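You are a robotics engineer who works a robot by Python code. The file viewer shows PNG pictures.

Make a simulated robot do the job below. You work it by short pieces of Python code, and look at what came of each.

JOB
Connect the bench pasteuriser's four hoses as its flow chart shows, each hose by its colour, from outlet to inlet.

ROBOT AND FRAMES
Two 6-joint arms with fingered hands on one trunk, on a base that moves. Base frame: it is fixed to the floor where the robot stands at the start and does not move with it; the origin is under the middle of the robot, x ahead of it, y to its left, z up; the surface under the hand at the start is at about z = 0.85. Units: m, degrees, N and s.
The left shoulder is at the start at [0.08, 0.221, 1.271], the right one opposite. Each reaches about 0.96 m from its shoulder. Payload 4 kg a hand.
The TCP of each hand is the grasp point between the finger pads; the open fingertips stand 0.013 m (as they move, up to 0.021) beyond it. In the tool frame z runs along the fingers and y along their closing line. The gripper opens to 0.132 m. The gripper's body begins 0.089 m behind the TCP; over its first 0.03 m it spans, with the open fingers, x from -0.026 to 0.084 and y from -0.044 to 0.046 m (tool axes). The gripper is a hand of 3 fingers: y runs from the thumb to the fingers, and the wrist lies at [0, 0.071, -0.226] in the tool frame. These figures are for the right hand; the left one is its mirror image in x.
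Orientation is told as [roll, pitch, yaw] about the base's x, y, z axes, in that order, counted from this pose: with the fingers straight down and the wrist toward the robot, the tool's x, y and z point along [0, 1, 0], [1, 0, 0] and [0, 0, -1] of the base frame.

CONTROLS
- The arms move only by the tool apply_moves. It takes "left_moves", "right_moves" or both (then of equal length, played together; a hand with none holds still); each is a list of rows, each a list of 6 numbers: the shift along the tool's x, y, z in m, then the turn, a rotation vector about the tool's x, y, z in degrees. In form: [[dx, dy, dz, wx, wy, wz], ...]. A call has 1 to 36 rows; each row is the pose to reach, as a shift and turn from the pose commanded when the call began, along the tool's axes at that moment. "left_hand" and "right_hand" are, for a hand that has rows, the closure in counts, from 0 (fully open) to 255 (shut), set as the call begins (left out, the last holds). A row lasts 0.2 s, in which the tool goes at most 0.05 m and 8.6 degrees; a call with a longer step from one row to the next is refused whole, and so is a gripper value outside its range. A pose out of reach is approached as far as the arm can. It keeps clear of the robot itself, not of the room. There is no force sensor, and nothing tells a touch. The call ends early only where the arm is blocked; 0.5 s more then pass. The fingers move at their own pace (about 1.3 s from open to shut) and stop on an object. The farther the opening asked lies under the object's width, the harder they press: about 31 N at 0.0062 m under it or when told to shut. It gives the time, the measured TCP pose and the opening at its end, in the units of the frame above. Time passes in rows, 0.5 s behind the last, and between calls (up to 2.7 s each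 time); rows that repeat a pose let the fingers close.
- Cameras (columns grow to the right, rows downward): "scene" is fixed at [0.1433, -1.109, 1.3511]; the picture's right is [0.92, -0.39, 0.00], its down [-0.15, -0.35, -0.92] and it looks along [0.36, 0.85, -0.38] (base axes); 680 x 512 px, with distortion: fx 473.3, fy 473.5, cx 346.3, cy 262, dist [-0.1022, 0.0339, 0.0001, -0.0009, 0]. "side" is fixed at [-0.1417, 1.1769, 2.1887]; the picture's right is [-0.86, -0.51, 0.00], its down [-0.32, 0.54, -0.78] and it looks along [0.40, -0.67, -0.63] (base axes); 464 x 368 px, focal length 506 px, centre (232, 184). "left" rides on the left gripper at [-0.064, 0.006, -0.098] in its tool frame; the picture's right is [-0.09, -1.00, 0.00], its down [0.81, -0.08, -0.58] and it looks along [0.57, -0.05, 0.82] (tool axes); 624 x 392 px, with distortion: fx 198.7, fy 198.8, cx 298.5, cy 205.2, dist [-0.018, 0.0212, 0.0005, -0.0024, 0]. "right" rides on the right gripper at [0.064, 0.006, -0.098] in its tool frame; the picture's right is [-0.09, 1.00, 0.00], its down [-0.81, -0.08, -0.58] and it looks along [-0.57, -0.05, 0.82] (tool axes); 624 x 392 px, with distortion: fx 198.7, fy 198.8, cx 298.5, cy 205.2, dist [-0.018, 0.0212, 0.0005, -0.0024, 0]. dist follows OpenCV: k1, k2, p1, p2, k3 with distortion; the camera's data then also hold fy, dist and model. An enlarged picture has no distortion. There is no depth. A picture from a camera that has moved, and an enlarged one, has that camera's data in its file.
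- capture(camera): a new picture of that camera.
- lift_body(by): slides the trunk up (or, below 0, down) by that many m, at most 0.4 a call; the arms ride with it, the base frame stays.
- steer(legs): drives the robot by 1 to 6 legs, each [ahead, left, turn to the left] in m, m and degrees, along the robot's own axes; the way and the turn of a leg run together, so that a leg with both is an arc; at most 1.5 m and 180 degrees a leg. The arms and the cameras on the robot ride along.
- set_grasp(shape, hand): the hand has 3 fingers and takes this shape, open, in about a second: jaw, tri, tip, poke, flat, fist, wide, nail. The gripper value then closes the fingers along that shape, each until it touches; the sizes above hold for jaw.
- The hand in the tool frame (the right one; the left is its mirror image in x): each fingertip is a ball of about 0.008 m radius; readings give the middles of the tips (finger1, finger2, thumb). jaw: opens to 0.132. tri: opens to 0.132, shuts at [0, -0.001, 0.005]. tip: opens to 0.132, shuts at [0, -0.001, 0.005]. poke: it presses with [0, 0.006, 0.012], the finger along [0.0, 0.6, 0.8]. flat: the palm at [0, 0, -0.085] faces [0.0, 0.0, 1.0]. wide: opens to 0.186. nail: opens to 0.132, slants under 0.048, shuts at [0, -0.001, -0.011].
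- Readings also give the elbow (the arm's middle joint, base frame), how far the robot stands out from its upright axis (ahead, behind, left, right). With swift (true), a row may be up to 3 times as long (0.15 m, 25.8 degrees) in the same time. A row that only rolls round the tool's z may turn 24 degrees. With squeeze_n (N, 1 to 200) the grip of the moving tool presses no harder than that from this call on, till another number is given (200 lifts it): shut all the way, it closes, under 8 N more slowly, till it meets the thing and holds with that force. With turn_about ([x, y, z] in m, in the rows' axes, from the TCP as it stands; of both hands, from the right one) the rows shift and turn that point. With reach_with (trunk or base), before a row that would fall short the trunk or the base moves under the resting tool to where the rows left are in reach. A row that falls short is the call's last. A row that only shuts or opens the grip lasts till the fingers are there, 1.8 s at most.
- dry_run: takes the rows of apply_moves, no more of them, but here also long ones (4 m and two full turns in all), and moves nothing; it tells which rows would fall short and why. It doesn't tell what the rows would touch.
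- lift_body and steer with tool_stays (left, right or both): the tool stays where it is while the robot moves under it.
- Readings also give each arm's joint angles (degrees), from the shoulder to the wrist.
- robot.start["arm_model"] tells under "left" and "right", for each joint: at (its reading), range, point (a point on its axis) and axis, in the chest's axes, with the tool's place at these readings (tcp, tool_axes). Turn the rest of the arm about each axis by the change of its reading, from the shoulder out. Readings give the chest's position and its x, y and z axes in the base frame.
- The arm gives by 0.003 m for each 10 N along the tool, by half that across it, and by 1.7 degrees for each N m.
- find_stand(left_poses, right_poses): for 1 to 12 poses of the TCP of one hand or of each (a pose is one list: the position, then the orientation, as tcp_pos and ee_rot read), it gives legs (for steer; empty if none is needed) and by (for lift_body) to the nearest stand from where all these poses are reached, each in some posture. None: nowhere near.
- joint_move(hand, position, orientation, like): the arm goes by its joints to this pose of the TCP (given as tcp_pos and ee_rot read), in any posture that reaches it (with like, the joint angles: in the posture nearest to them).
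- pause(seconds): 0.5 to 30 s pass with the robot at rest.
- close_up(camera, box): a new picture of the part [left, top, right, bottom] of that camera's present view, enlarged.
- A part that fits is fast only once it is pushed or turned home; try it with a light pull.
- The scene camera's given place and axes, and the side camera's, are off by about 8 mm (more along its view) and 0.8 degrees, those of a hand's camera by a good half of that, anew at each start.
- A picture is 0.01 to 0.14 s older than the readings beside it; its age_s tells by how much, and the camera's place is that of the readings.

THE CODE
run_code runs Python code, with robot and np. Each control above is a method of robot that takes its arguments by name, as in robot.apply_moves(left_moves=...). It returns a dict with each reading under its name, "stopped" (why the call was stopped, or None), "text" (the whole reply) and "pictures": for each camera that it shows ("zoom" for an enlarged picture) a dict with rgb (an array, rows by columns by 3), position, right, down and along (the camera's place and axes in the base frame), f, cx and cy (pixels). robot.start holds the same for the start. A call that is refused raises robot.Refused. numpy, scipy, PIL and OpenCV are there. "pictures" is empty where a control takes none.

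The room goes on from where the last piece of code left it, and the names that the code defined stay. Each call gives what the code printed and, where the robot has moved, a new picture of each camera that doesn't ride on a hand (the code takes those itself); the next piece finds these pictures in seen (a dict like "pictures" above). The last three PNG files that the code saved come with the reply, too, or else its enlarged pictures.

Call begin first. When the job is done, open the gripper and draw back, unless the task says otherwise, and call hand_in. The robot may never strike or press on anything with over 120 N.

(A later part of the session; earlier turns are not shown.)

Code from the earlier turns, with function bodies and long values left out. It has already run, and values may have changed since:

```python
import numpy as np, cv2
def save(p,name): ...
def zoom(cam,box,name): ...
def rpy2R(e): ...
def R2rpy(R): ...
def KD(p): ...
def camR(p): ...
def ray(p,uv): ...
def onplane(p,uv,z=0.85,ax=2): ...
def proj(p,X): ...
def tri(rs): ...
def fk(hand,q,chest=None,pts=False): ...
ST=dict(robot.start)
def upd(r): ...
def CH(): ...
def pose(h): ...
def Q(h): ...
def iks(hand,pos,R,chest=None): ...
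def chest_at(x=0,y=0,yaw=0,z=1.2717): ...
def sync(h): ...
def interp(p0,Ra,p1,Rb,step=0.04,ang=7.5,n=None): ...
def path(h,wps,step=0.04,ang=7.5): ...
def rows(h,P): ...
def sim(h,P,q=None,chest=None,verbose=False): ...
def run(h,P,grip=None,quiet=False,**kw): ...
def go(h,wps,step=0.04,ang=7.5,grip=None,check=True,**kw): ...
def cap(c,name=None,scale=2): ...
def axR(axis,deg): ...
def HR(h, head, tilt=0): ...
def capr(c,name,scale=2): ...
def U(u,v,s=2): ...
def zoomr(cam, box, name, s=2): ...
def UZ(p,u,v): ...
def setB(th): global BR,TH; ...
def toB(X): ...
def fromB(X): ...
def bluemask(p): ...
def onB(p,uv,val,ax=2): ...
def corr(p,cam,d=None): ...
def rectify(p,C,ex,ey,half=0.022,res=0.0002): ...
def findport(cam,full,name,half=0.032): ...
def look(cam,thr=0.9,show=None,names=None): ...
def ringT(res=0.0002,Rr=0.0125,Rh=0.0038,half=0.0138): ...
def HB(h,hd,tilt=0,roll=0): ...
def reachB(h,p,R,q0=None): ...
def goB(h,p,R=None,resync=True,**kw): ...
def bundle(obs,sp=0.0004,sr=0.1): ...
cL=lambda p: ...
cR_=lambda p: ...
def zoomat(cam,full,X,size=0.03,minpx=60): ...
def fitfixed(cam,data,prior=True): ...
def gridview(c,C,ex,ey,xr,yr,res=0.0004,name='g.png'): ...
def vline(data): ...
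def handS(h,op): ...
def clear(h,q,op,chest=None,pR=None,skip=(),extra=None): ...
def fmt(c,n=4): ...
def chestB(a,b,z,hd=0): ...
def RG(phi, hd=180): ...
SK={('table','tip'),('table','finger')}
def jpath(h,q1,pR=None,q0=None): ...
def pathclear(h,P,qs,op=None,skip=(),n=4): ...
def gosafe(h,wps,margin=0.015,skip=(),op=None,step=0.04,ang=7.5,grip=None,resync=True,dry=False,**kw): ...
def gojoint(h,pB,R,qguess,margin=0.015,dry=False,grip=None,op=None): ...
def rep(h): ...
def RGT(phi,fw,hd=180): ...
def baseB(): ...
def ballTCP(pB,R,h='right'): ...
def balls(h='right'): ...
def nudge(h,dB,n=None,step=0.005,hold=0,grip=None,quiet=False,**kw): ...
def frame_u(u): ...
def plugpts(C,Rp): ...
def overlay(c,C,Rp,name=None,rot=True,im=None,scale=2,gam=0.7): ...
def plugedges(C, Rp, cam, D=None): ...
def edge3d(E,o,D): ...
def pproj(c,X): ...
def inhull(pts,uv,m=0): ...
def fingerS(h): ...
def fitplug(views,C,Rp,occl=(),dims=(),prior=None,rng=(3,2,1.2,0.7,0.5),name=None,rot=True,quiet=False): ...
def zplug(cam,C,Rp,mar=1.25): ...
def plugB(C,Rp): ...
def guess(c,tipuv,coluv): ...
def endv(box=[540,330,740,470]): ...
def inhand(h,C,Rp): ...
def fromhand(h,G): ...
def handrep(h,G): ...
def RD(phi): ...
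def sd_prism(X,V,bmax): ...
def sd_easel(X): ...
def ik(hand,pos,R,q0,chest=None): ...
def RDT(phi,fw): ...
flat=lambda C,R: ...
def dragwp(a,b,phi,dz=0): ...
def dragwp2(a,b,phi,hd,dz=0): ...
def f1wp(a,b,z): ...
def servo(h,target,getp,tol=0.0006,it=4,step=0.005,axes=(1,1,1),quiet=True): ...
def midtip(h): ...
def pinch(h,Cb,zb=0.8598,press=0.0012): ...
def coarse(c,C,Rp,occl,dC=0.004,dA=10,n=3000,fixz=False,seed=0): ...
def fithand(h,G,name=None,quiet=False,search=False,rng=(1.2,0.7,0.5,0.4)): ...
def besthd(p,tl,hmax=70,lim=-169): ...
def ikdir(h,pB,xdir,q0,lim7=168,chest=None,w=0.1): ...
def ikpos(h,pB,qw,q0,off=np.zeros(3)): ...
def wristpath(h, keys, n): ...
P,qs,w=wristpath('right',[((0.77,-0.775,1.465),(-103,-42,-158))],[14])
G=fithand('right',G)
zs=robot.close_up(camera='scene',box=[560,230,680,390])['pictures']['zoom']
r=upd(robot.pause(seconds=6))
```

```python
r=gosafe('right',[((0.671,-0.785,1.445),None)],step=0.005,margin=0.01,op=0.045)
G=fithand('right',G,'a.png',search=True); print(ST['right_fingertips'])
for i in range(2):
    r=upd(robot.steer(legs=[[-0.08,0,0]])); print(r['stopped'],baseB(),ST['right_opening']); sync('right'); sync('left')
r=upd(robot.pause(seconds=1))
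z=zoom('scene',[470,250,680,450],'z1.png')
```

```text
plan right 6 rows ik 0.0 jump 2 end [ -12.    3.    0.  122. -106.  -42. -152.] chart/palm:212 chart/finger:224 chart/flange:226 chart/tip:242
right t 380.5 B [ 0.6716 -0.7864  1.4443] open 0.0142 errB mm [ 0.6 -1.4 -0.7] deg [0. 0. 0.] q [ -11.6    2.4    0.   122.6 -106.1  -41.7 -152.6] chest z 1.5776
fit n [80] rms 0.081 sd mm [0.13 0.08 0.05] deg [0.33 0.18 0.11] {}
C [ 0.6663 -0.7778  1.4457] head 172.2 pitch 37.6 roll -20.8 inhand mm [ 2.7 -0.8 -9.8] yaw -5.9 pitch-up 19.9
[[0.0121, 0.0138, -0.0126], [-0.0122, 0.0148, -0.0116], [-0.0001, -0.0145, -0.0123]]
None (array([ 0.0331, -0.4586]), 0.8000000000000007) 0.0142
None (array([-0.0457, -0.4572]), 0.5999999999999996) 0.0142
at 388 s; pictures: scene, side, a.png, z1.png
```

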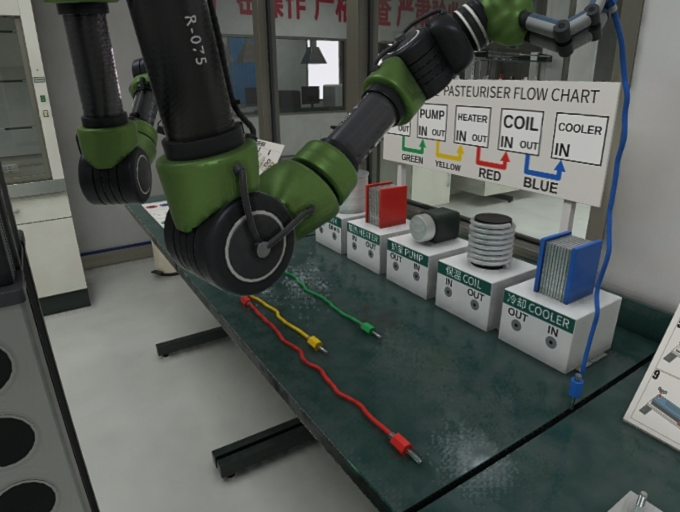

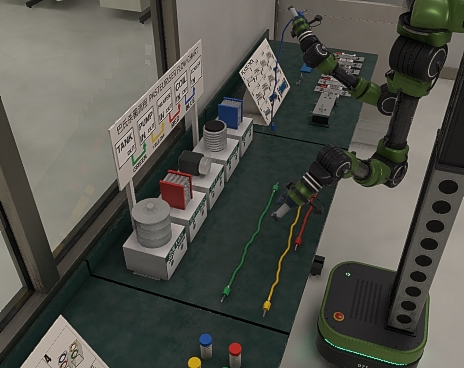

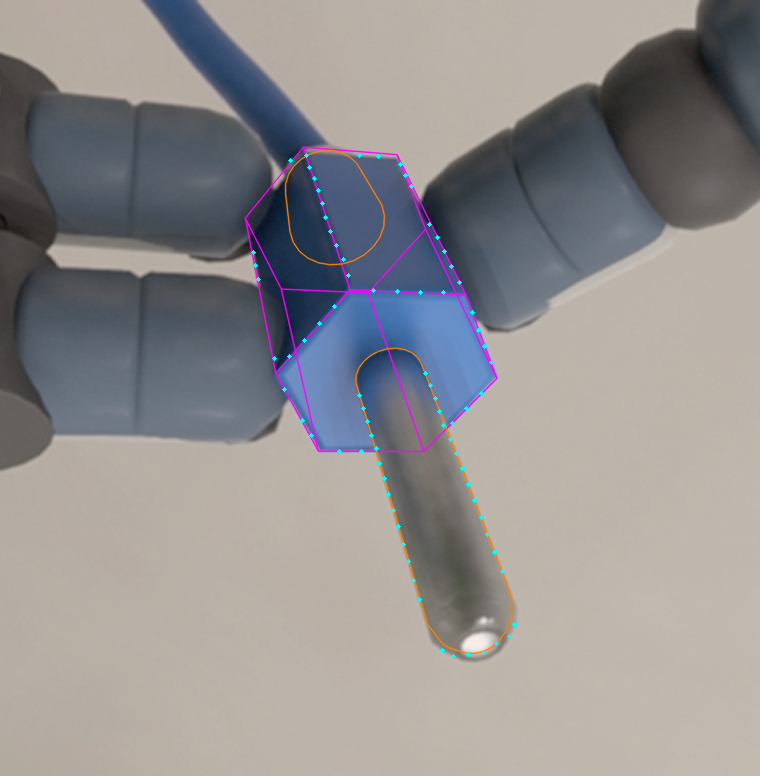

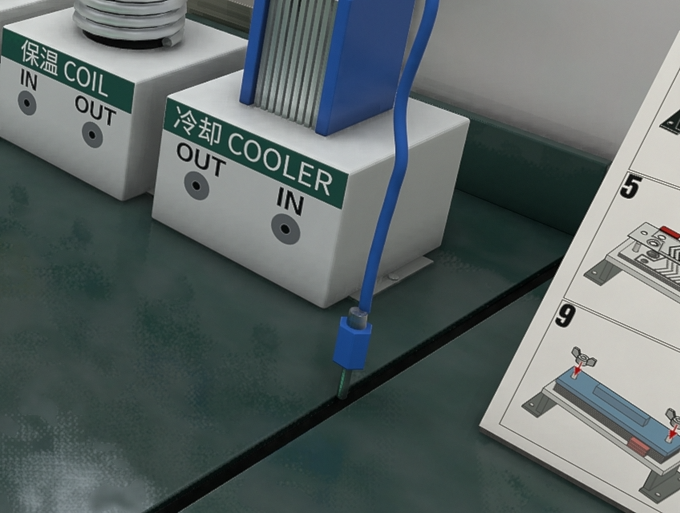

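```python
rep('right')
keys=[((0.53,-0.50,1.455),(-106,-42,-152)),((0.52,-0.22,1.455),(-106,-42,-152))]
P,qs,w=wristpath('right',keys,[30,30]); print(w,fmt(pathclear('right',P,qs,0.045)))
for (p,R),q in list(zip(P,qs))[9::10]: print(q.round(),toB(p),'x',toB(R[:,0]),'z',toB(R[:,2]),'wrist',toB(fk('right',q,pts=True)[2][5]))
print('left',toB(np.array(fk('left',Q('left'),pts=True)[2])))
print(robot.dry_run(right_moves=rows('right',P[1::2]))['text'])
```

```text
right t 388.3 B [ 0.5093 -0.7893  1.4457] open 0.0142 errB mm [-3.7 -0.3  2.5] deg [-0.  -0.2 -0.2] q [ -11.5    2.3    0.   122.7 -106.1  -41.6 -152.6] chest z 1.5778
1.6658889355165932e-08 table/elbow:311 chart/tip:324 chart/finger:329 postR/tip:339
[ -23.    2.    0.  124. -106.  -42. -152.] [ 0.5162 -0.6929  1.4488] x [-0.6976 -0.4059  0.5905] z [ 0.5561 -0.8264  0.0889] wrist [ 0.3554 -0.5345  1.3734]
[ -34.    4.    0.  122. -106.  -42. -152.] [ 0.5231 -0.5964  1.4519] x [-0.612  -0.5323  0.585 ] z [ 0.6996 -0.7094  0.0865] wrist [ 0.3359 -0.4696  1.3767]
[ -43.    9.    0.  116. -106.  -42. -152.] [ 0.53  -0.5    1.455] x [-0.5188 -0.6194  0.5893] z [ 0.801 -0.593  0.082] wrist [ 0.3249 -0.4031  1.381 ]
[ -51.   14.    0.  110. -106.  -42. -152.] [ 0.5267 -0.4067  1.455 ] x [-0.4225 -0.6704  0.6101] z [ 0.8738 -0.4802  0.0775] wrist [ 0.3092 -0.3388  1.3831]
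[ -57.   21.    0.  100. -106.  -42. -152.] [ 0.5233 -0.3133  1.455 ] x [-0.3336 -0.6874  0.6452] z [ 0.9216 -0.3821  0.0694] wrist [ 0.2981 -0.2713  1.3868]
[ -61.   29.    0.   88. -106.  -42. -152.] [ 0.52  -0.22   1.455] x [-0.2527 -0.6715  0.6967] z [ 0.9525 -0.2995  0.0568] wrist [ 0.2898 -0.2008  1.3929]
left [[ 0.032  -0.2347  1.6817]
 [ 0.0322 -0.2347  1.5781]
 [ 0.0311 -0.2371  1.4656]
 [ 0.0467 -0.2095  1.2023]
 [ 0.0993 -0.1126  1.2377]
 [ 0.1879  0.0509  1.3774]
 [ 0.2261  0.0897  1.3336]]
every row is in reach
right fingertips at the last pose, as now bent (base frame): [[0.536, -0.144, 1.452], [0.54, -0.128, 1.434], [0.538, -0.115, 1.464]]
at 390 s; pictures: scene, side
```

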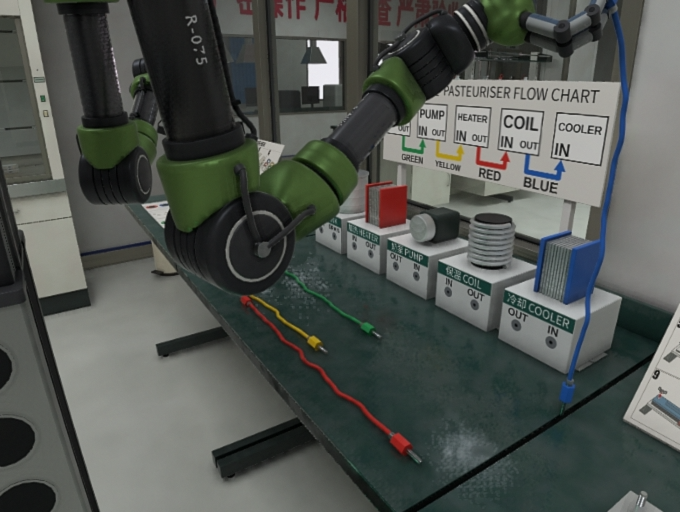

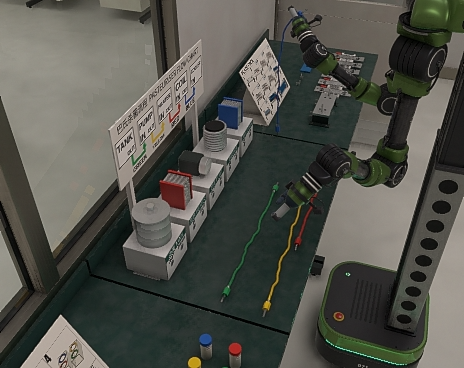

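```python
keys=[((0.51,-0.50,1.45),(-106,-42,-152)),((0.52,-0.24,1.45),(-106,-42,-152))]
P,qs,w=wristpath('right',keys,[36,36]); r=run('right',P)
G=fithand('right',G); print(ST['right_opening'])
```

```text
right t 405.9 B [ 0.5207 -0.2399  1.4482] open 0.0142 errB mm [ 0.7  0.1 -1.8] deg [0.1 0.1 0.2] q [ -60.5   27.     0.    90.7 -106.1  -41.9 -151.7] chest z 1.5768
fit n [80] rms 0.098 sd mm [0.16 0.07 0.06] deg [0.34 0.2  0.11] {}
C [ 0.5094 -0.2381  1.4494] head -139.6 pitch 44.2 roll -19.5 inhand mm [  2.6  -0.  -11.2] yaw -5.8 pitch-up 19.4
0.0142
at 406 s; pictures: scene, side, 502_zoom.png
```

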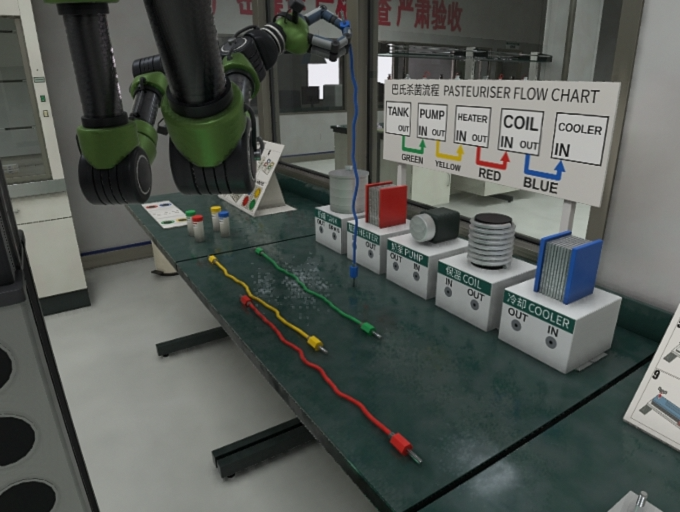

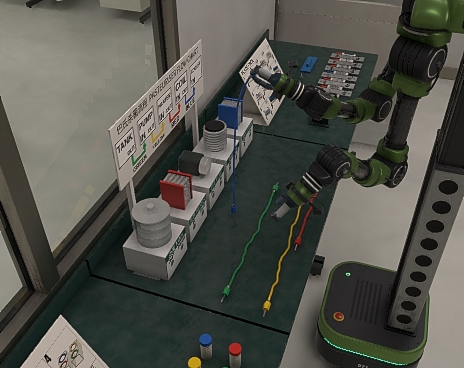

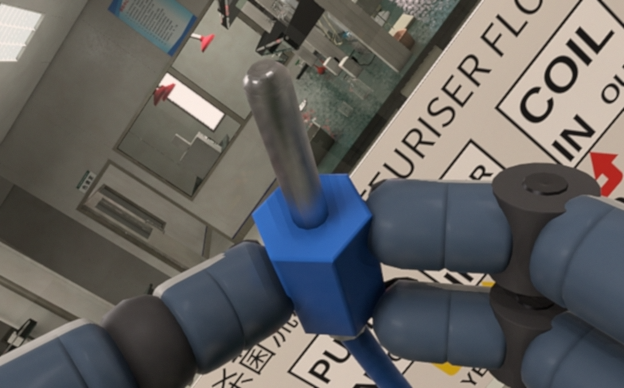

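```python
keys=[((0.52,-0.27,1.41),(-102,-42,-153)),((0.53,-0.41,1.32),(-82,-42,-156)),((0.54,-0.55,1.18),(-50,-45,-160)),((0.55,-0.66,1.03),(-15,-48,-165))]
P,qs,w=wristpath('right',keys,[8,14,20,22]); print(w,fmt(pathclear('right',P,qs,0.045)))
for (p,R),q in list(zip(P,qs))[7::8]: print(q.round(),toB(p),'pin',toB(R@G[1][:,0]),'z',toB(R[:,2]))
r=run('right',P[:22]); print(ST['right_opening'])
```

```text
2.1717362633323135e-08 coolerT/finger:97 cooler/finger:97 cooler/tip:98 coolerT/tip:109
[ -59.   22.    0.   95. -102.  -42. -153.] [ 0.52 -0.27  1.41] pin [-0.5023 -0.4605  0.7319] z [ 0.9497 -0.3132 -0.0002]
[ -54.   12.    0.  106.  -91.  -42. -155.] [ 0.5257 -0.35    1.3586] pin [-0.4083 -0.5193  0.7507] z [ 0.9361 -0.3167 -0.1535]
[ -48.    4.    0.  113.  -79.  -42. -156.] [ 0.531 -0.424  1.306] pin [-0.3136 -0.567   0.7616] z [ 0.891  -0.3278 -0.3143]
[ -41.   -1.    0.  116.  -66.  -44. -158.] [ 0.535 -0.48   1.25 ] pin [-0.2101 -0.6286  0.7488] z [ 0.8082 -0.3254 -0.491 ]
[ -32.   -3.    0.  116.  -53.  -45. -160.] [ 0.539 -0.536  1.194] pin [-0.1351 -0.6957  0.7055] z [ 0.6881 -0.3171 -0.6527]
[ -24.   -4.    0.  114.  -40.  -46. -161.] [ 0.5427 -0.58    1.1391] pin [-0.0828 -0.771   0.6314] z [ 0.5493 -0.2739 -0.7895]
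[ -15.   -2.    0.  108.  -28.  -47. -163.] [ 0.5464 -0.62    1.0845] pin [-0.0644 -0.8483  0.5256] z [ 0.3989 -0.1934 -0.8964]
[  -5.    1.    0.  100.  -15.  -48. -165.] [ 0.55 -0.66  1.03] pin [-0.089  -0.9171  0.3887] z [ 0.2464 -0.0707 -0.9666]
right t 411.9 B [ 0.5293 -0.4099  1.3208] open 0.0145 errB mm [-0.7  0.1  0.8] deg [-0.  -0.1 -0.1] q [ -49.1    5.5    0.   111.9  -82.1  -42.2 -156. ] chest z 1.5773
0.0145
at 412 s; pictures: scene, side
```

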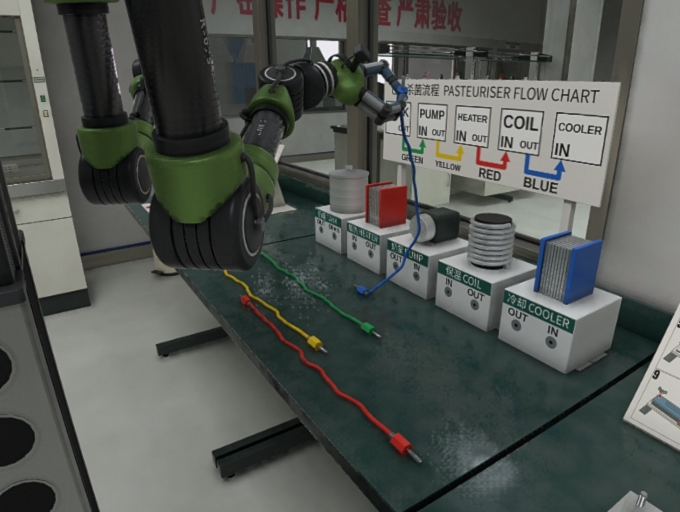

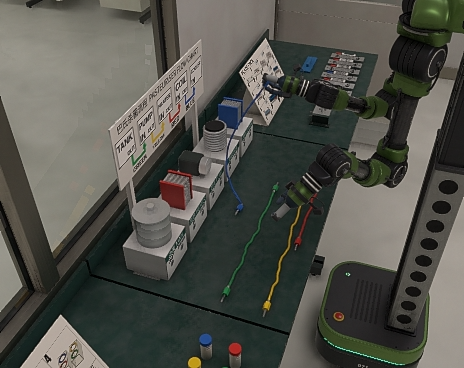

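```python
keys=[((0.53,-0.56,1.19),(-50,-45,-160)),((0.53,-0.69,1.03),(-10,-48,-165))]
P,qs,w=wristpath('right',keys,[18,18]); print(w,fmt(pathclear('right',P,qs,0.045)),toB(P[-1][1]@G[1][:,0]),toB(P[-1][1][:,2]))
r=run('right',P); G=fithand('right',G); print(ST['right_opening'])
```

```text
4.037314294831325e-12 cooler/finger:113 cooler/tip:115 coolerT/finger:118 coolerT/tip:129 [-0.1644 -0.9366  0.3096] [ 0.2477 -0.0082 -0.9688]
right t 420.4 B [ 0.5301 -0.6926  1.0315] open 0.0145 errB mm [ 0.1 -2.6  1.5] deg [ 0.   0.1 -0.2] q [   0.5   -2.1    0.   103.7  -10.2  -48.1 -164.9] chest z 1.5773
fit n [79] rms 0.107 sd mm [0.07 0.14 0.16] deg [0.44 0.18 0.14] {}
C [ 0.5272 -0.6949  1.0406] head -101.6 pitch 21.6 roll -2.2 inhand mm [ 2.5  0.1 -9.5] yaw -5.4 pitch-up 23.2
0.0145
at 420 s; pictures: scene, side, 508_zoom.png
```

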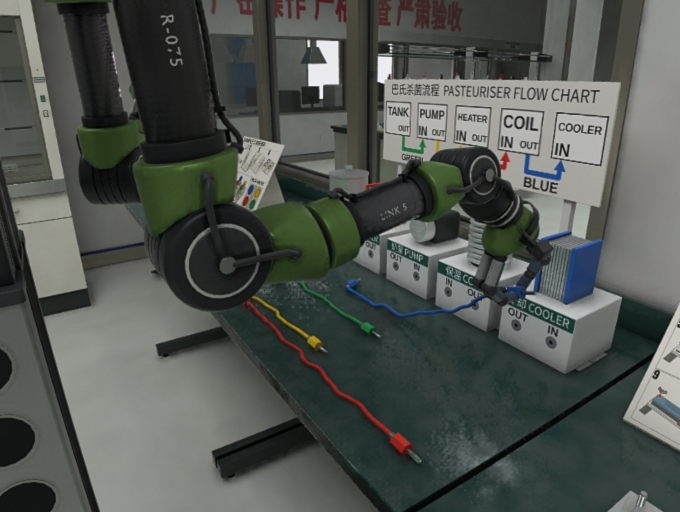

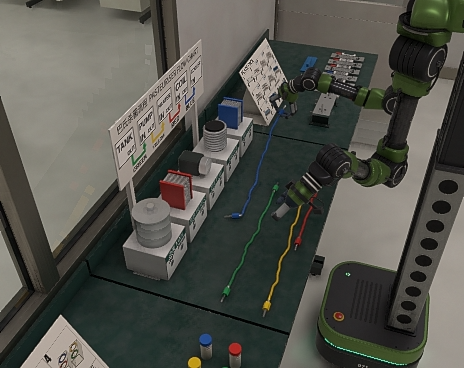

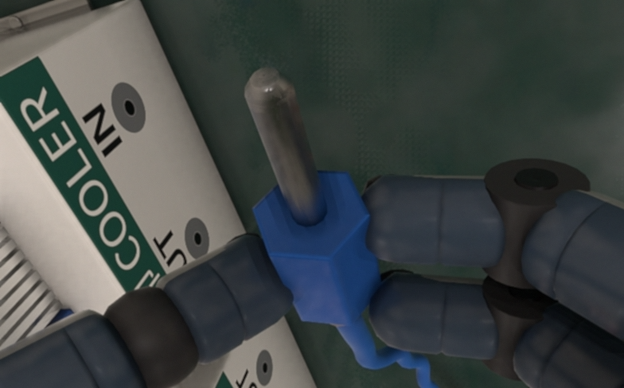

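```python
Rf=HB('right',70,18); tgt=np.array([0.53,-0.742,0.8635])-toB(Rf@G[0])
r=gosafe('right',[((0.53,-0.725,0.94),HB('right',70,10)),(tgt+[0,0,0.012],Rf)],step=0.008,ang=2,margin=0.002,op=0.04)
G=fithand('right',G); print(balls())
zmin=balls()[:,2].min(); nudge('right',(0,0,0.8605-zmin),step=0.004); print(balls())
nudge('right',(0,0,0),grip=180); nudge('right',(0,0,0.07),step=0.012)
R26=capr('right','r.png'); z=zoom('side',[190,120,330,240],'z2.png')
```

```text
plan right 23 rows ik 0.0086 jump 2 end [  13.    9.    0.   65.   12.  -33. -172.] table/tip:0 table/finger:7 table/cam:80 cooler/finger:82
NOT RUN
fit n [73] rms 0.1 sd mm [0.07 0.14 0.16] deg [0.43 0.18 0.14] {}
C [ 0.5272 -0.6949  1.0405] head -101.6 pitch 21.6 roll -2.3 inhand mm [ 2.4  0.1 -9.5] yaw -5.4 pitch-up 23.2
[[ 0.5116 -0.7017  1.0399]
 [ 0.5155 -0.6777  1.0396]
 [ 0.5409 -0.6951  1.047 ]]
right t 430.3 B [ 0.5307 -0.6921  0.8533] open 0.0141 errB mm [0.6 0.5 0.9] deg [-0.  -0.2 -0.1] q [   0.4    3.1    0.    67.5  -25.2  -18.1 -147.6] chest z 1.5772
[[ 0.5121 -0.7011  0.8616]
 [ 0.5155 -0.6768  0.8617]
 [ 0.5416 -0.6952  0.8683]]
right t 432.0 B [ 0.5311 -0.6918  0.853 ] open 0.0408 errB mm [1.  0.7 0.6] deg [-0.2  0.   0.1] q [   0.3    3.2    0.    67.4  -25.1  -18.4 -147.8] chest z 1.5771
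right t 434.1 B [ 0.5282 -0.692   0.9214] open 0.0387 errB mm [-1.9  0.5 -1. ] deg [-0.2 -0.2 -0. ] q [   0.5   -1.1    0.    84.2  -15.3  -30.1 -158.5] chest z 1.5762
at 434 s; pictures: scene, side, r.png, z2.png
```

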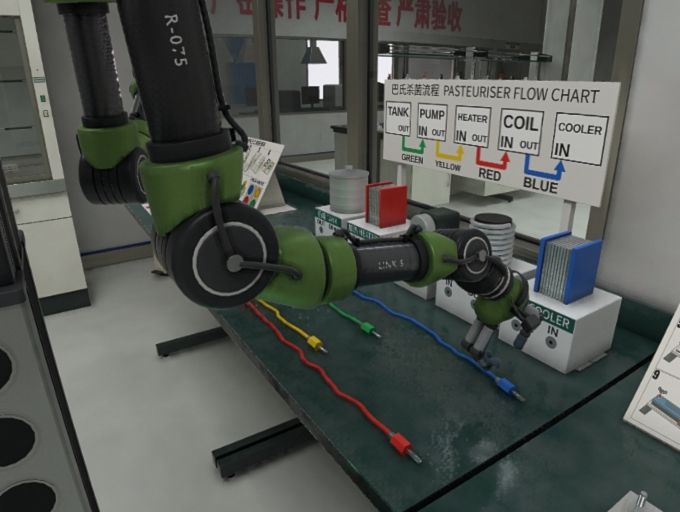

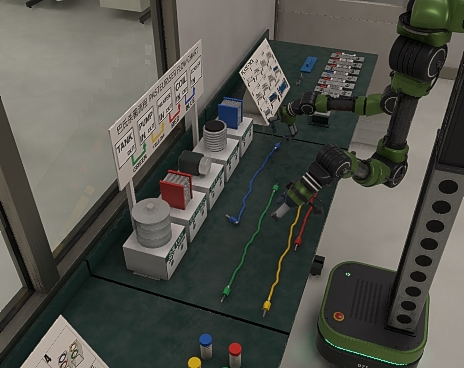

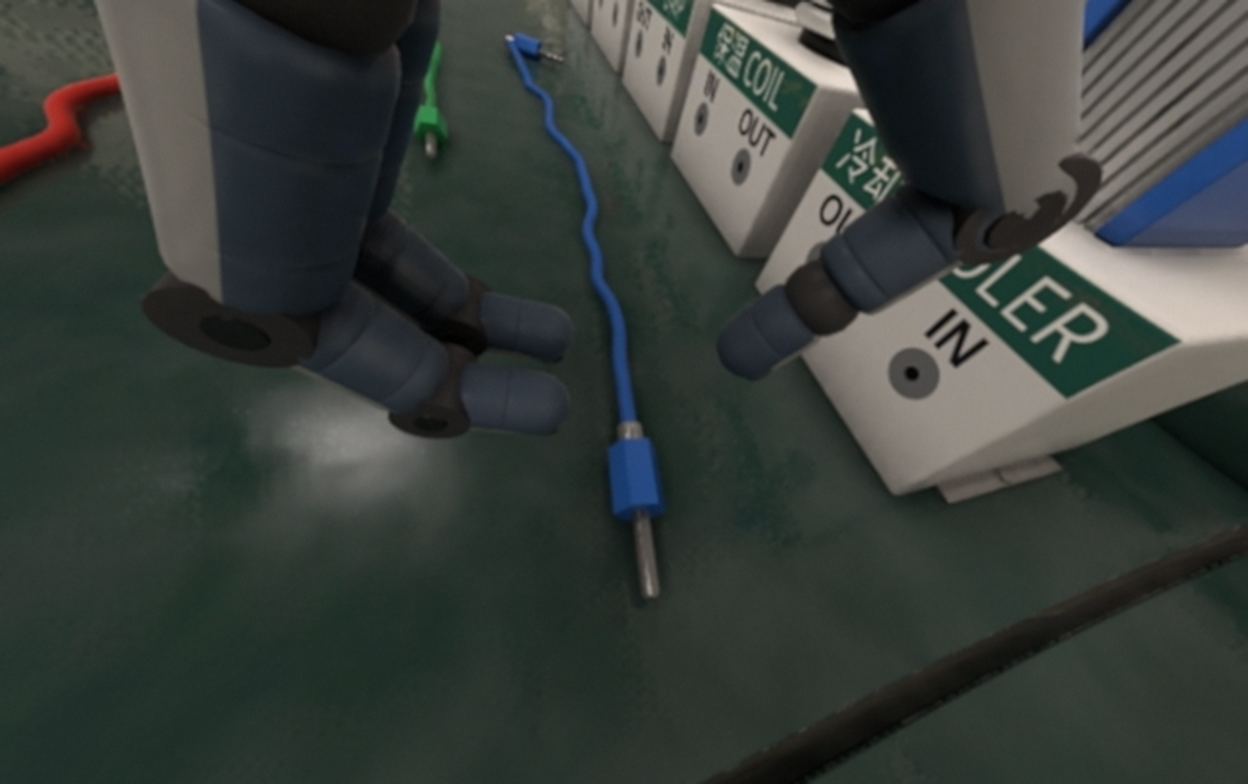

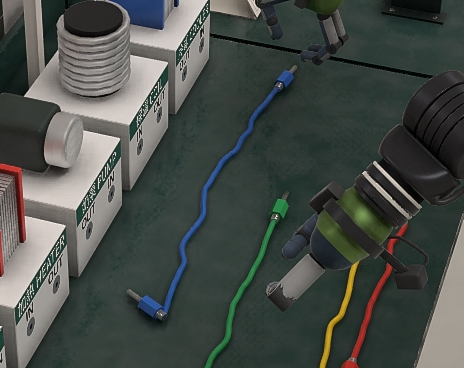

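```python
r=gosafe('right',[((0.48,-0.70,1.02),HB('right',30,15))])
r=upd(robot.steer(legs=[[0,0.16,0]])); print(r['stopped'],baseB()); sync('right'); sync('left')
r=upd(robot.lift_body(by=-0.06)); sync('right'); sync('left'); rep('left')
cs_=corr(z,'side'); print(onB(cs_,(148,306),0.859),onB(cs_,(126,290),0.859),onB(cs_,(165,318),0.859))
r=gosafe('left',[((0.48,0.05,1.05),HB('left',-10,20)),((0.545,-0.16,0.92),HB('left',-10,0))])
if r: L8=capr('left','l.png'); Z=zoomr('left',[480,380,800,620],'z1.png')
```

```text
plan right 7 rows ik 0.0 jump 10 end [  -1.   -4.    0.  106.  -30.  -72. -112.] table/tip:65 table/finger:70 cooler/finger:97 cooler/tip:110
right t 436.0 B [ 0.4818 -0.6998  1.0204] open 0.0387 errB mm [1.8 0.2 0.4] deg [0.3 0.1 0.3] q [  -0.7   -3.4    0.   106.2  -29.   -71.9 -112. ] chest z 1.5762
None (array([-0.0459, -0.2972]), 0.40000000000000036)
left t 439.6 B [0.33   0.2578 1.1299] open 0.037 errB mm [0. 0. 0.] deg [0. 0. 0.] q [  60.8   -1.4    0.   128.3   12.5  -77.2 -145.4] chest z 1.516
[ 0.5609 -0.163   0.859 ] [ 0.5975 -0.1819  0.859 ] [ 0.5333 -0.1493  0.859 ]
plan left 14 rows ik 0.0 jump 11 end [-18.  23.   0.  66. -40. -94. -84.] table/tip:57 table/finger:62 heater/finger:101 heater/palm:104
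left t 443.7 B [ 0.545  -0.16    0.9202] open 0.037 errB mm [0.  0.  0.2] deg [ 0.1 -0.   0.2] q [-17.6  22.7   0.   67.  -39.8 -94.4 -84.2] chest z 1.5172
at 444 s; pictures: scene, side, l.png, z1.png
```

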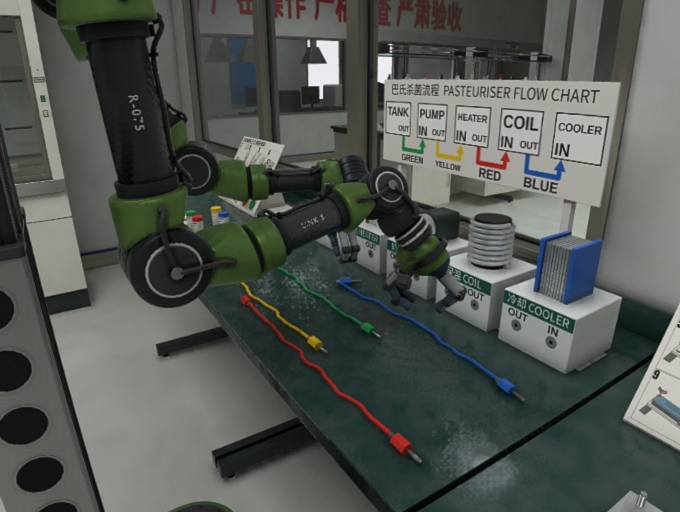

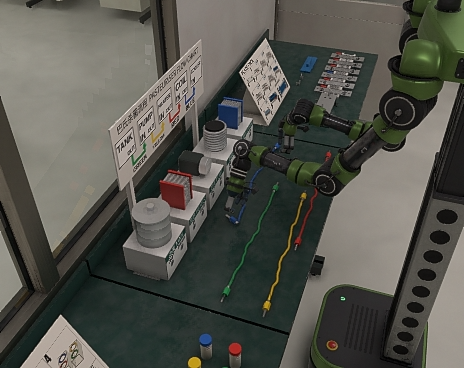

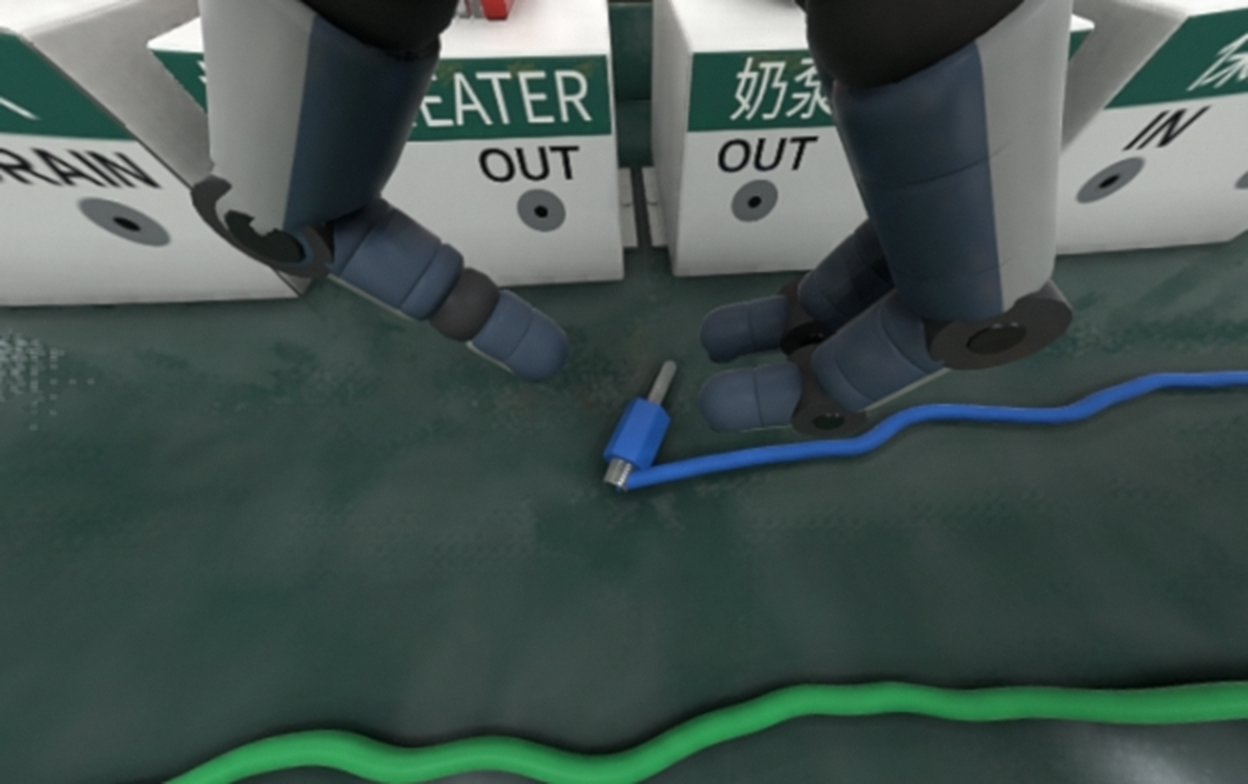

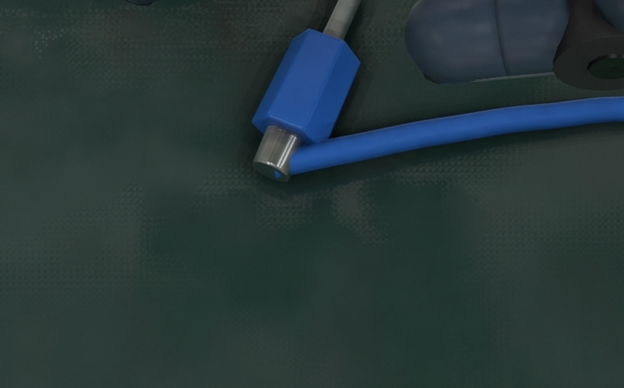

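```python
Cb0,Rb0=guess(cR_(R26),U(651,598),U(629,424)); print(plugB(Cb0,Rb0))
for ba,bb,bz in [(0.06,-0.45,1.575),(0.03,-0.45,1.575),(0.09,-0.45,1.575)]:
    ch=chestB(ba,bb,bz); q=np.array([10,30,0,50,0,-100,0.]); print(ba,bb,bz)
    for p,hd,tl in [((0.53,-0.70,0.90),-100,2),((0.53,-0.70,0.848),-100,2),((0.53,-0.69,0.875),-90,2),((0.55,-0.69,0.88),-45,2),((0.60,-0.689,0.889),0,0),((0.645,-0.689,0.889),0,-1),((0.64,-0.689,0.90),0,35)]:
        q,e=ik('right',fromB(p),HB('right',hd,tl),q,ch); print('  ',p,hd,q.round(),round(e,4),fmt(clear('right',q,0.03,ch,skip=SK),3))
```

```text
C [ 0.5394 -0.6959  0.859 ] head -99.2 pitch 0.0 roll 0.0
0.06 -0.45 1.575
   (0.53, -0.7, 0.9) -100 [   4.   14.    0.   65.    3. -115.    7.] 0.02 coolerT/wrist:62 cooler/finger:73 coolerT/flange:90
   (0.53, -0.7, 0.848) -100 [   4.   18.    0.   50.    2. -109.    7.] 0.0 coolerT/wrist:48 cooler/wrist:72 cooler/finger:76
   (0.53, -0.69, 0.875) -90 [   1.   16.    0.   59.   -3. -115.   -1.] 0.0004 coolerT/wrist:50 cooler/finger:77 coolerT/flange:83
   (0.55, -0.69, 0.88) -45 [  -5.   14.    0.   62.  -27. -106.  -40.] 0.0 coolerT/wrist:58 cooler/finger:64 cooler/palm:79
   (0.6, -0.689, 0.889) 0 [ -7.  15.   0.  63. -40. -85. -77.] 0.0 cooler/palm:44 cooler/finger:45 cooler/tip:46
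   (0.645, -0.689, 0.889) 0 [ -6.  25.   0.  47. -40. -81. -75.] 0.0 cooler/finger:-2 cooler/tip:1 cooler/palm:7
   (0.64, -0.689, 0.9) 0 [ -8.   2.   0.  75. -53. -61. -48.] 0.0 cooler/tip:5 cooler/finger:8 cooler/palm:64
0.03 -0.45 1.575
   (0.53, -0.7, 0.9) -100 [   4.   21.    0.   55.    3. -115.    7.] 0.0096 coolerT/wrist:57 cooler/finger:73 coolerT/flange:84
   (0.53, -0.7, 0.848) -100 [   4.   26.    0.   39.    2. -104.    7.] 0.0 coolerT/wrist:48 cooler/wrist:72 cooler/finger:76
   (0.53, -0.69, 0.875) -90 [   1.   22.    0.   50.   -3. -112.   -1.] 0.0 coolerT/wrist:50 cooler/finger:78 coolerT/flange:83
   (0.55, -0.69, 0.88) -45 [  -4.   20.    0.   53.  -27. -104.  -39.] 0.0 coolerT/wrist:58 cooler/finger:64 cooler/palm:79
   (0.6, -0.689, 0.889) 0 [ -6.  21.   0.  54. -40. -83. -76.] 0.0 cooler/palm:44 cooler/finger:45 cooler/tip:46
   (0.645, -0.689, 0.889) 0 [ -6.  34.   0.  32. -41. -76. -71.] 0.0 cooler/finger:-2 cooler/tip:1 cooler/palm:7
   (0.64, -0.689, 0.9) 0 [ -8.   7.   0.  69. -53. -60. -48.] 0.0 cooler/tip:5 cooler/finger:8 cooler/palm:64
0.09 -0.45 1.575
   (0.53, -0.7, 0.9) -100 [   4.    7.    0.   73.    2. -115.    7.] 0.0263 coolerT/wrist:71 cooler/finger:76 cooler/palm:97
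   (0.53, -0.7, 0.848) -100 [   4.   12.    0.   59.    2. -112.    6.] 0.0 coolerT/wrist:48 cooler/wrist:72 cooler/finger:76
   (0.53, -0.69, 0.875) -90 [   1.   10.    0.   67.   -3. -115.   -1.] 0.0084 coolerT/wrist:53 cooler/finger:77 coolerT/flange:86
   (0.55, -0.69, 0.88) -45 [  -5.    9.    0.   69.  -27. -108.  -41.] 0.0 coolerT/wrist:58 cooler/finger:64 cooler/palm:79
   (0.6, -0.689, 0.889) 0 [ -7.  10.   0.  70. -40. -87. -78.] 0.0 cooler/palm:44 cooler/finger:45 cooler/tip:46
   (0.645, -0.689, 0.889) 0 [ -6.  19.   0.  57. -40. -84. -77.] 0.0 cooler/finger:-2 cooler/tip:1 cooler/palm:7
   (0.64, -0.689, 0.9) 0 [ -9.  -3.   0.  80. -53. -62. -48.] 0.0 cooler/tip:5 cooler/finger:8 cooler/palm:64
at 444 s; pictures: none, as the robot has not moved
```

```python
r=gosafe('left',[((0.46,-0.05,1.03),HB('left',-25,25))])
assert r and not r['stopped']
def drive(a,b):
    bb,hd=baseB(); d=axR([0,0,1],-hd)@np.r_[np.array([a,b])-bb,0]
    legs=[[0,float(d[1]),0],[float(d[0]),0,0]] if d[0]>0 else [[float(d[0]),0,0],[0,float(d[1]),0]]
    legs=[l for l in legs if abs(l[0])+abs(l[1])>0.004]
    if legs: r=upd(robot.steer(legs=legs)); print('drive',r['stopped'],baseB())
    sync('left'); sync('right')
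def trunk(z):
    r=upd(robot.lift_body(by=float(z-ST['chest position'][2]))); sync('left'); sync('right'); print('trunk',r['stopped'],ST['chest position'][2])
trunk(1.575); drive(0.03,-0.45)
r=gosafe('right',[((0.53,-0.70,0.96),HB('right',-20,10)),((0.535,-0.695,0.90),HB('right',-70,5)),((0.539,-0.696,0.885),HB('right',-99,2))],step=0.03,skip=SK)
assert r and not r['stopped']
def measure(h,C,Rp,name=None,search=True):
    v=zplug(h,C,Rp,1.5 if search else 1.25); oc=fingerS(h)
    if search: C,Rp=coarse(v,C,Rp,oc,dC=0.006,dA=8,fixz=True)
    C,Rp,_=fitplug([v],C,Rp,occl=oc,prior=lambda C,R:[(C[2]-0.859)/0.0003],rng=(1.2,0.7,0.5,0.4),name=name); print(plugB(C,Rp)); return C,Rp
C,Rp=measure('right',Cb0,Rb0,'a.png')
```

```text
plan left 5 rows ik 0.0 jump 15 end [   0.   -9.    0.  121.  -27.  -75. -108.] table/tip:78 table/finger:84 heater/finger:119 heater/tip:123
left t 446.0 B [ 0.4591 -0.0486  1.0283] open 0.037 errB mm [-0.9  1.4 -1.7] deg [ 0.2 -0.1 -0.1] q [  -0.2   -9.4    0.   121.3  -27.4  -74.3 -107.7] chest z 1.517
trunk None 1.5751
drive None (array([ 0.0316, -0.4505]), 0.5999999999999996)
plan right 18 rows ik 0.0 jump 8 end [   3.   24.    0.   49.    3. -113.    7.] coolerT/wrist:45 cooler/finger:66 coolerT/flange:74 cooler/palm:83
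right t 454.4 B [ 0.5421 -0.6945  0.8837] open 0.0387 errB mm [ 3.1  1.5 -1.3] deg [-0.   0.  -0.3] q [   3.3   22.8    0.    50.7    2.7 -113.3    7.3] chest z 1.5743
fit n [98] rms 0.097 sd mm [0.02 0.11 0.16] deg [0.3  0.15 0.06] {}
C [ 0.5385 -0.6977  0.8585] head -99.0 pitch 0.7 roll -0.9
at 454 s; pictures: scene, side, a.png
```

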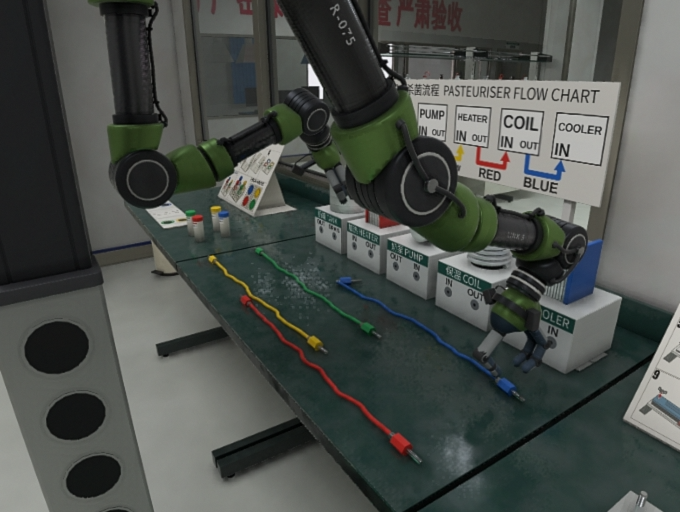

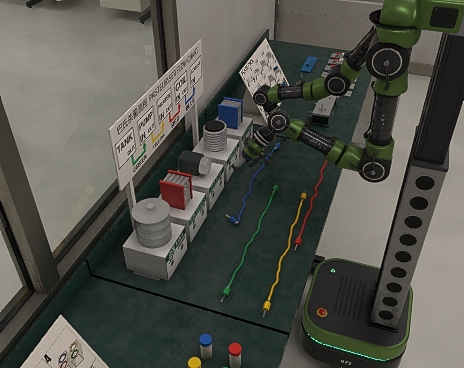

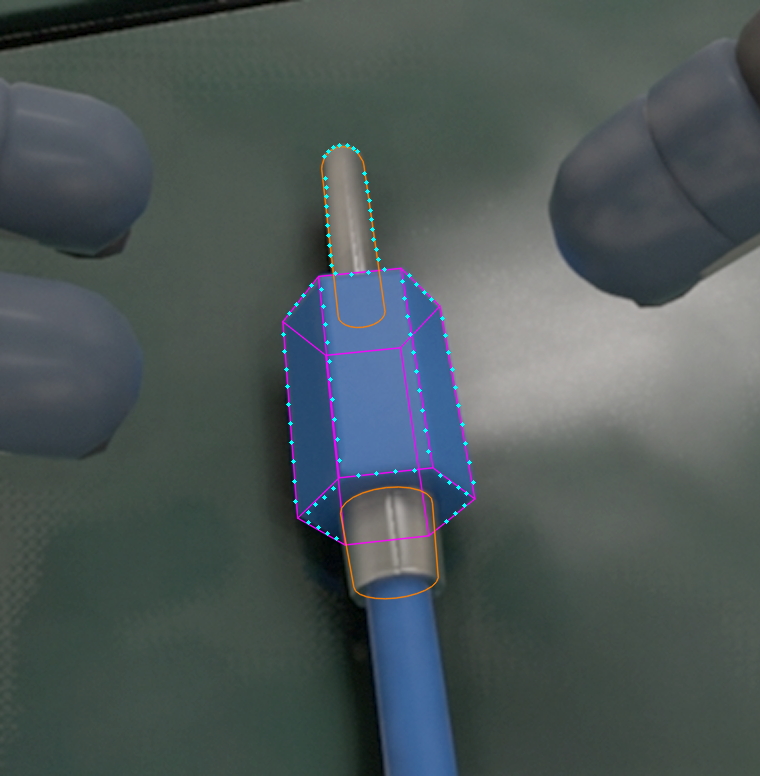

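```python
Cb=toB(C); sync('right'); pinch('right',Cb,press=0.002)
nudge('right',(0,0,0.02),step=0.005); nudge('right',(0,0,0),grip=255,squeeze_n=14,hold=3,quiet=True)
def G0(h): return (np.array([0,0,-0.011]),np.array([[1,0,0],[0,-1,0],[0,0,-1.]]) if h=='left' else np.array([[-1,0,0],[0,1,0],[0,0,-1.]]))
G=fithand('right',G0('right'),search=True); print(ST['right_opening'],ST['right_fingertips'])
r=gosafe('right',[((0.55,-0.695,0.88),HB('right',-60,2)),((0.592,-0.689,0.889),HB('right',0,0))],step=0.008,ang=4,skip=SK)
assert r and not r['stopped']
G=fithand('right',G,'a.png',search=True); print(ST['right_opening'],ST['right_fingertips'])
R27=capr('right','r.png')
```

```text
down [0.8572 0.8589 0.8597] [0.0003 0.0005 0.0004]
shut 0.0219 [0.8585 0.8592 0.8611]
right t 461.6 B [ 0.5416 -0.6988  0.8672] open 0.0183 errB mm [-0.4 -0.8  1.5] deg [-0.1 -0.2 -0. ] q [   3.8   24.6    0.    44.7    2.3 -109.1    6.6] chest z 1.5754
fit n [75] rms 0.095 sd mm [0.03 0.15 0.17] deg [0.35 0.14 0.07] {}
C [ 0.5397 -0.6993  0.8787] head -99.8 pitch 1.6 roll 3.9 inhand mm [ -1.5  -1.5 -11.3] yaw -0.5 pitch-up -0.5
0.0167 [[0.0117, 0.0152, -0.0116], [-0.0119, 0.015, -0.0109], [0.0003, -0.0165, -0.0128]]
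plan right 26 rows ik 0.0 jump 3 end [ -6.  19.   0.  57. -40. -83. -76.] coolerT/wrist:37 cooler/palm:51 cooler/finger:52 cooler/tip:54
right t 468.3 B [ 0.59   -0.6886  0.8863] open 0.0161 errB mm [-2.   0.4 -2.7] deg [-0.   0.3  0.3] q [ -6.2  18.7   0.   57.6 -40.1 -83.6 -76.5] chest z 1.5755
fit n [59] rms 0.064 sd mm [0.22 0.04 0.23] deg [0.28 0.2  0.1 ] {}
C [ 0.5928 -0.6899  0.9006] head -2.4 pitch -0.8 roll 14.3 inhand mm [ -2.7  -1.3 -14.3] yaw -2.7 pitch-up -0.5
0.0161 [[0.0116, 0.0145, -0.0104], [-0.0119, 0.0135, -0.0121], [0.0005, -0.0167, -0.013]]
at 469 s; pictures: scene, side, a.png, r.png
```

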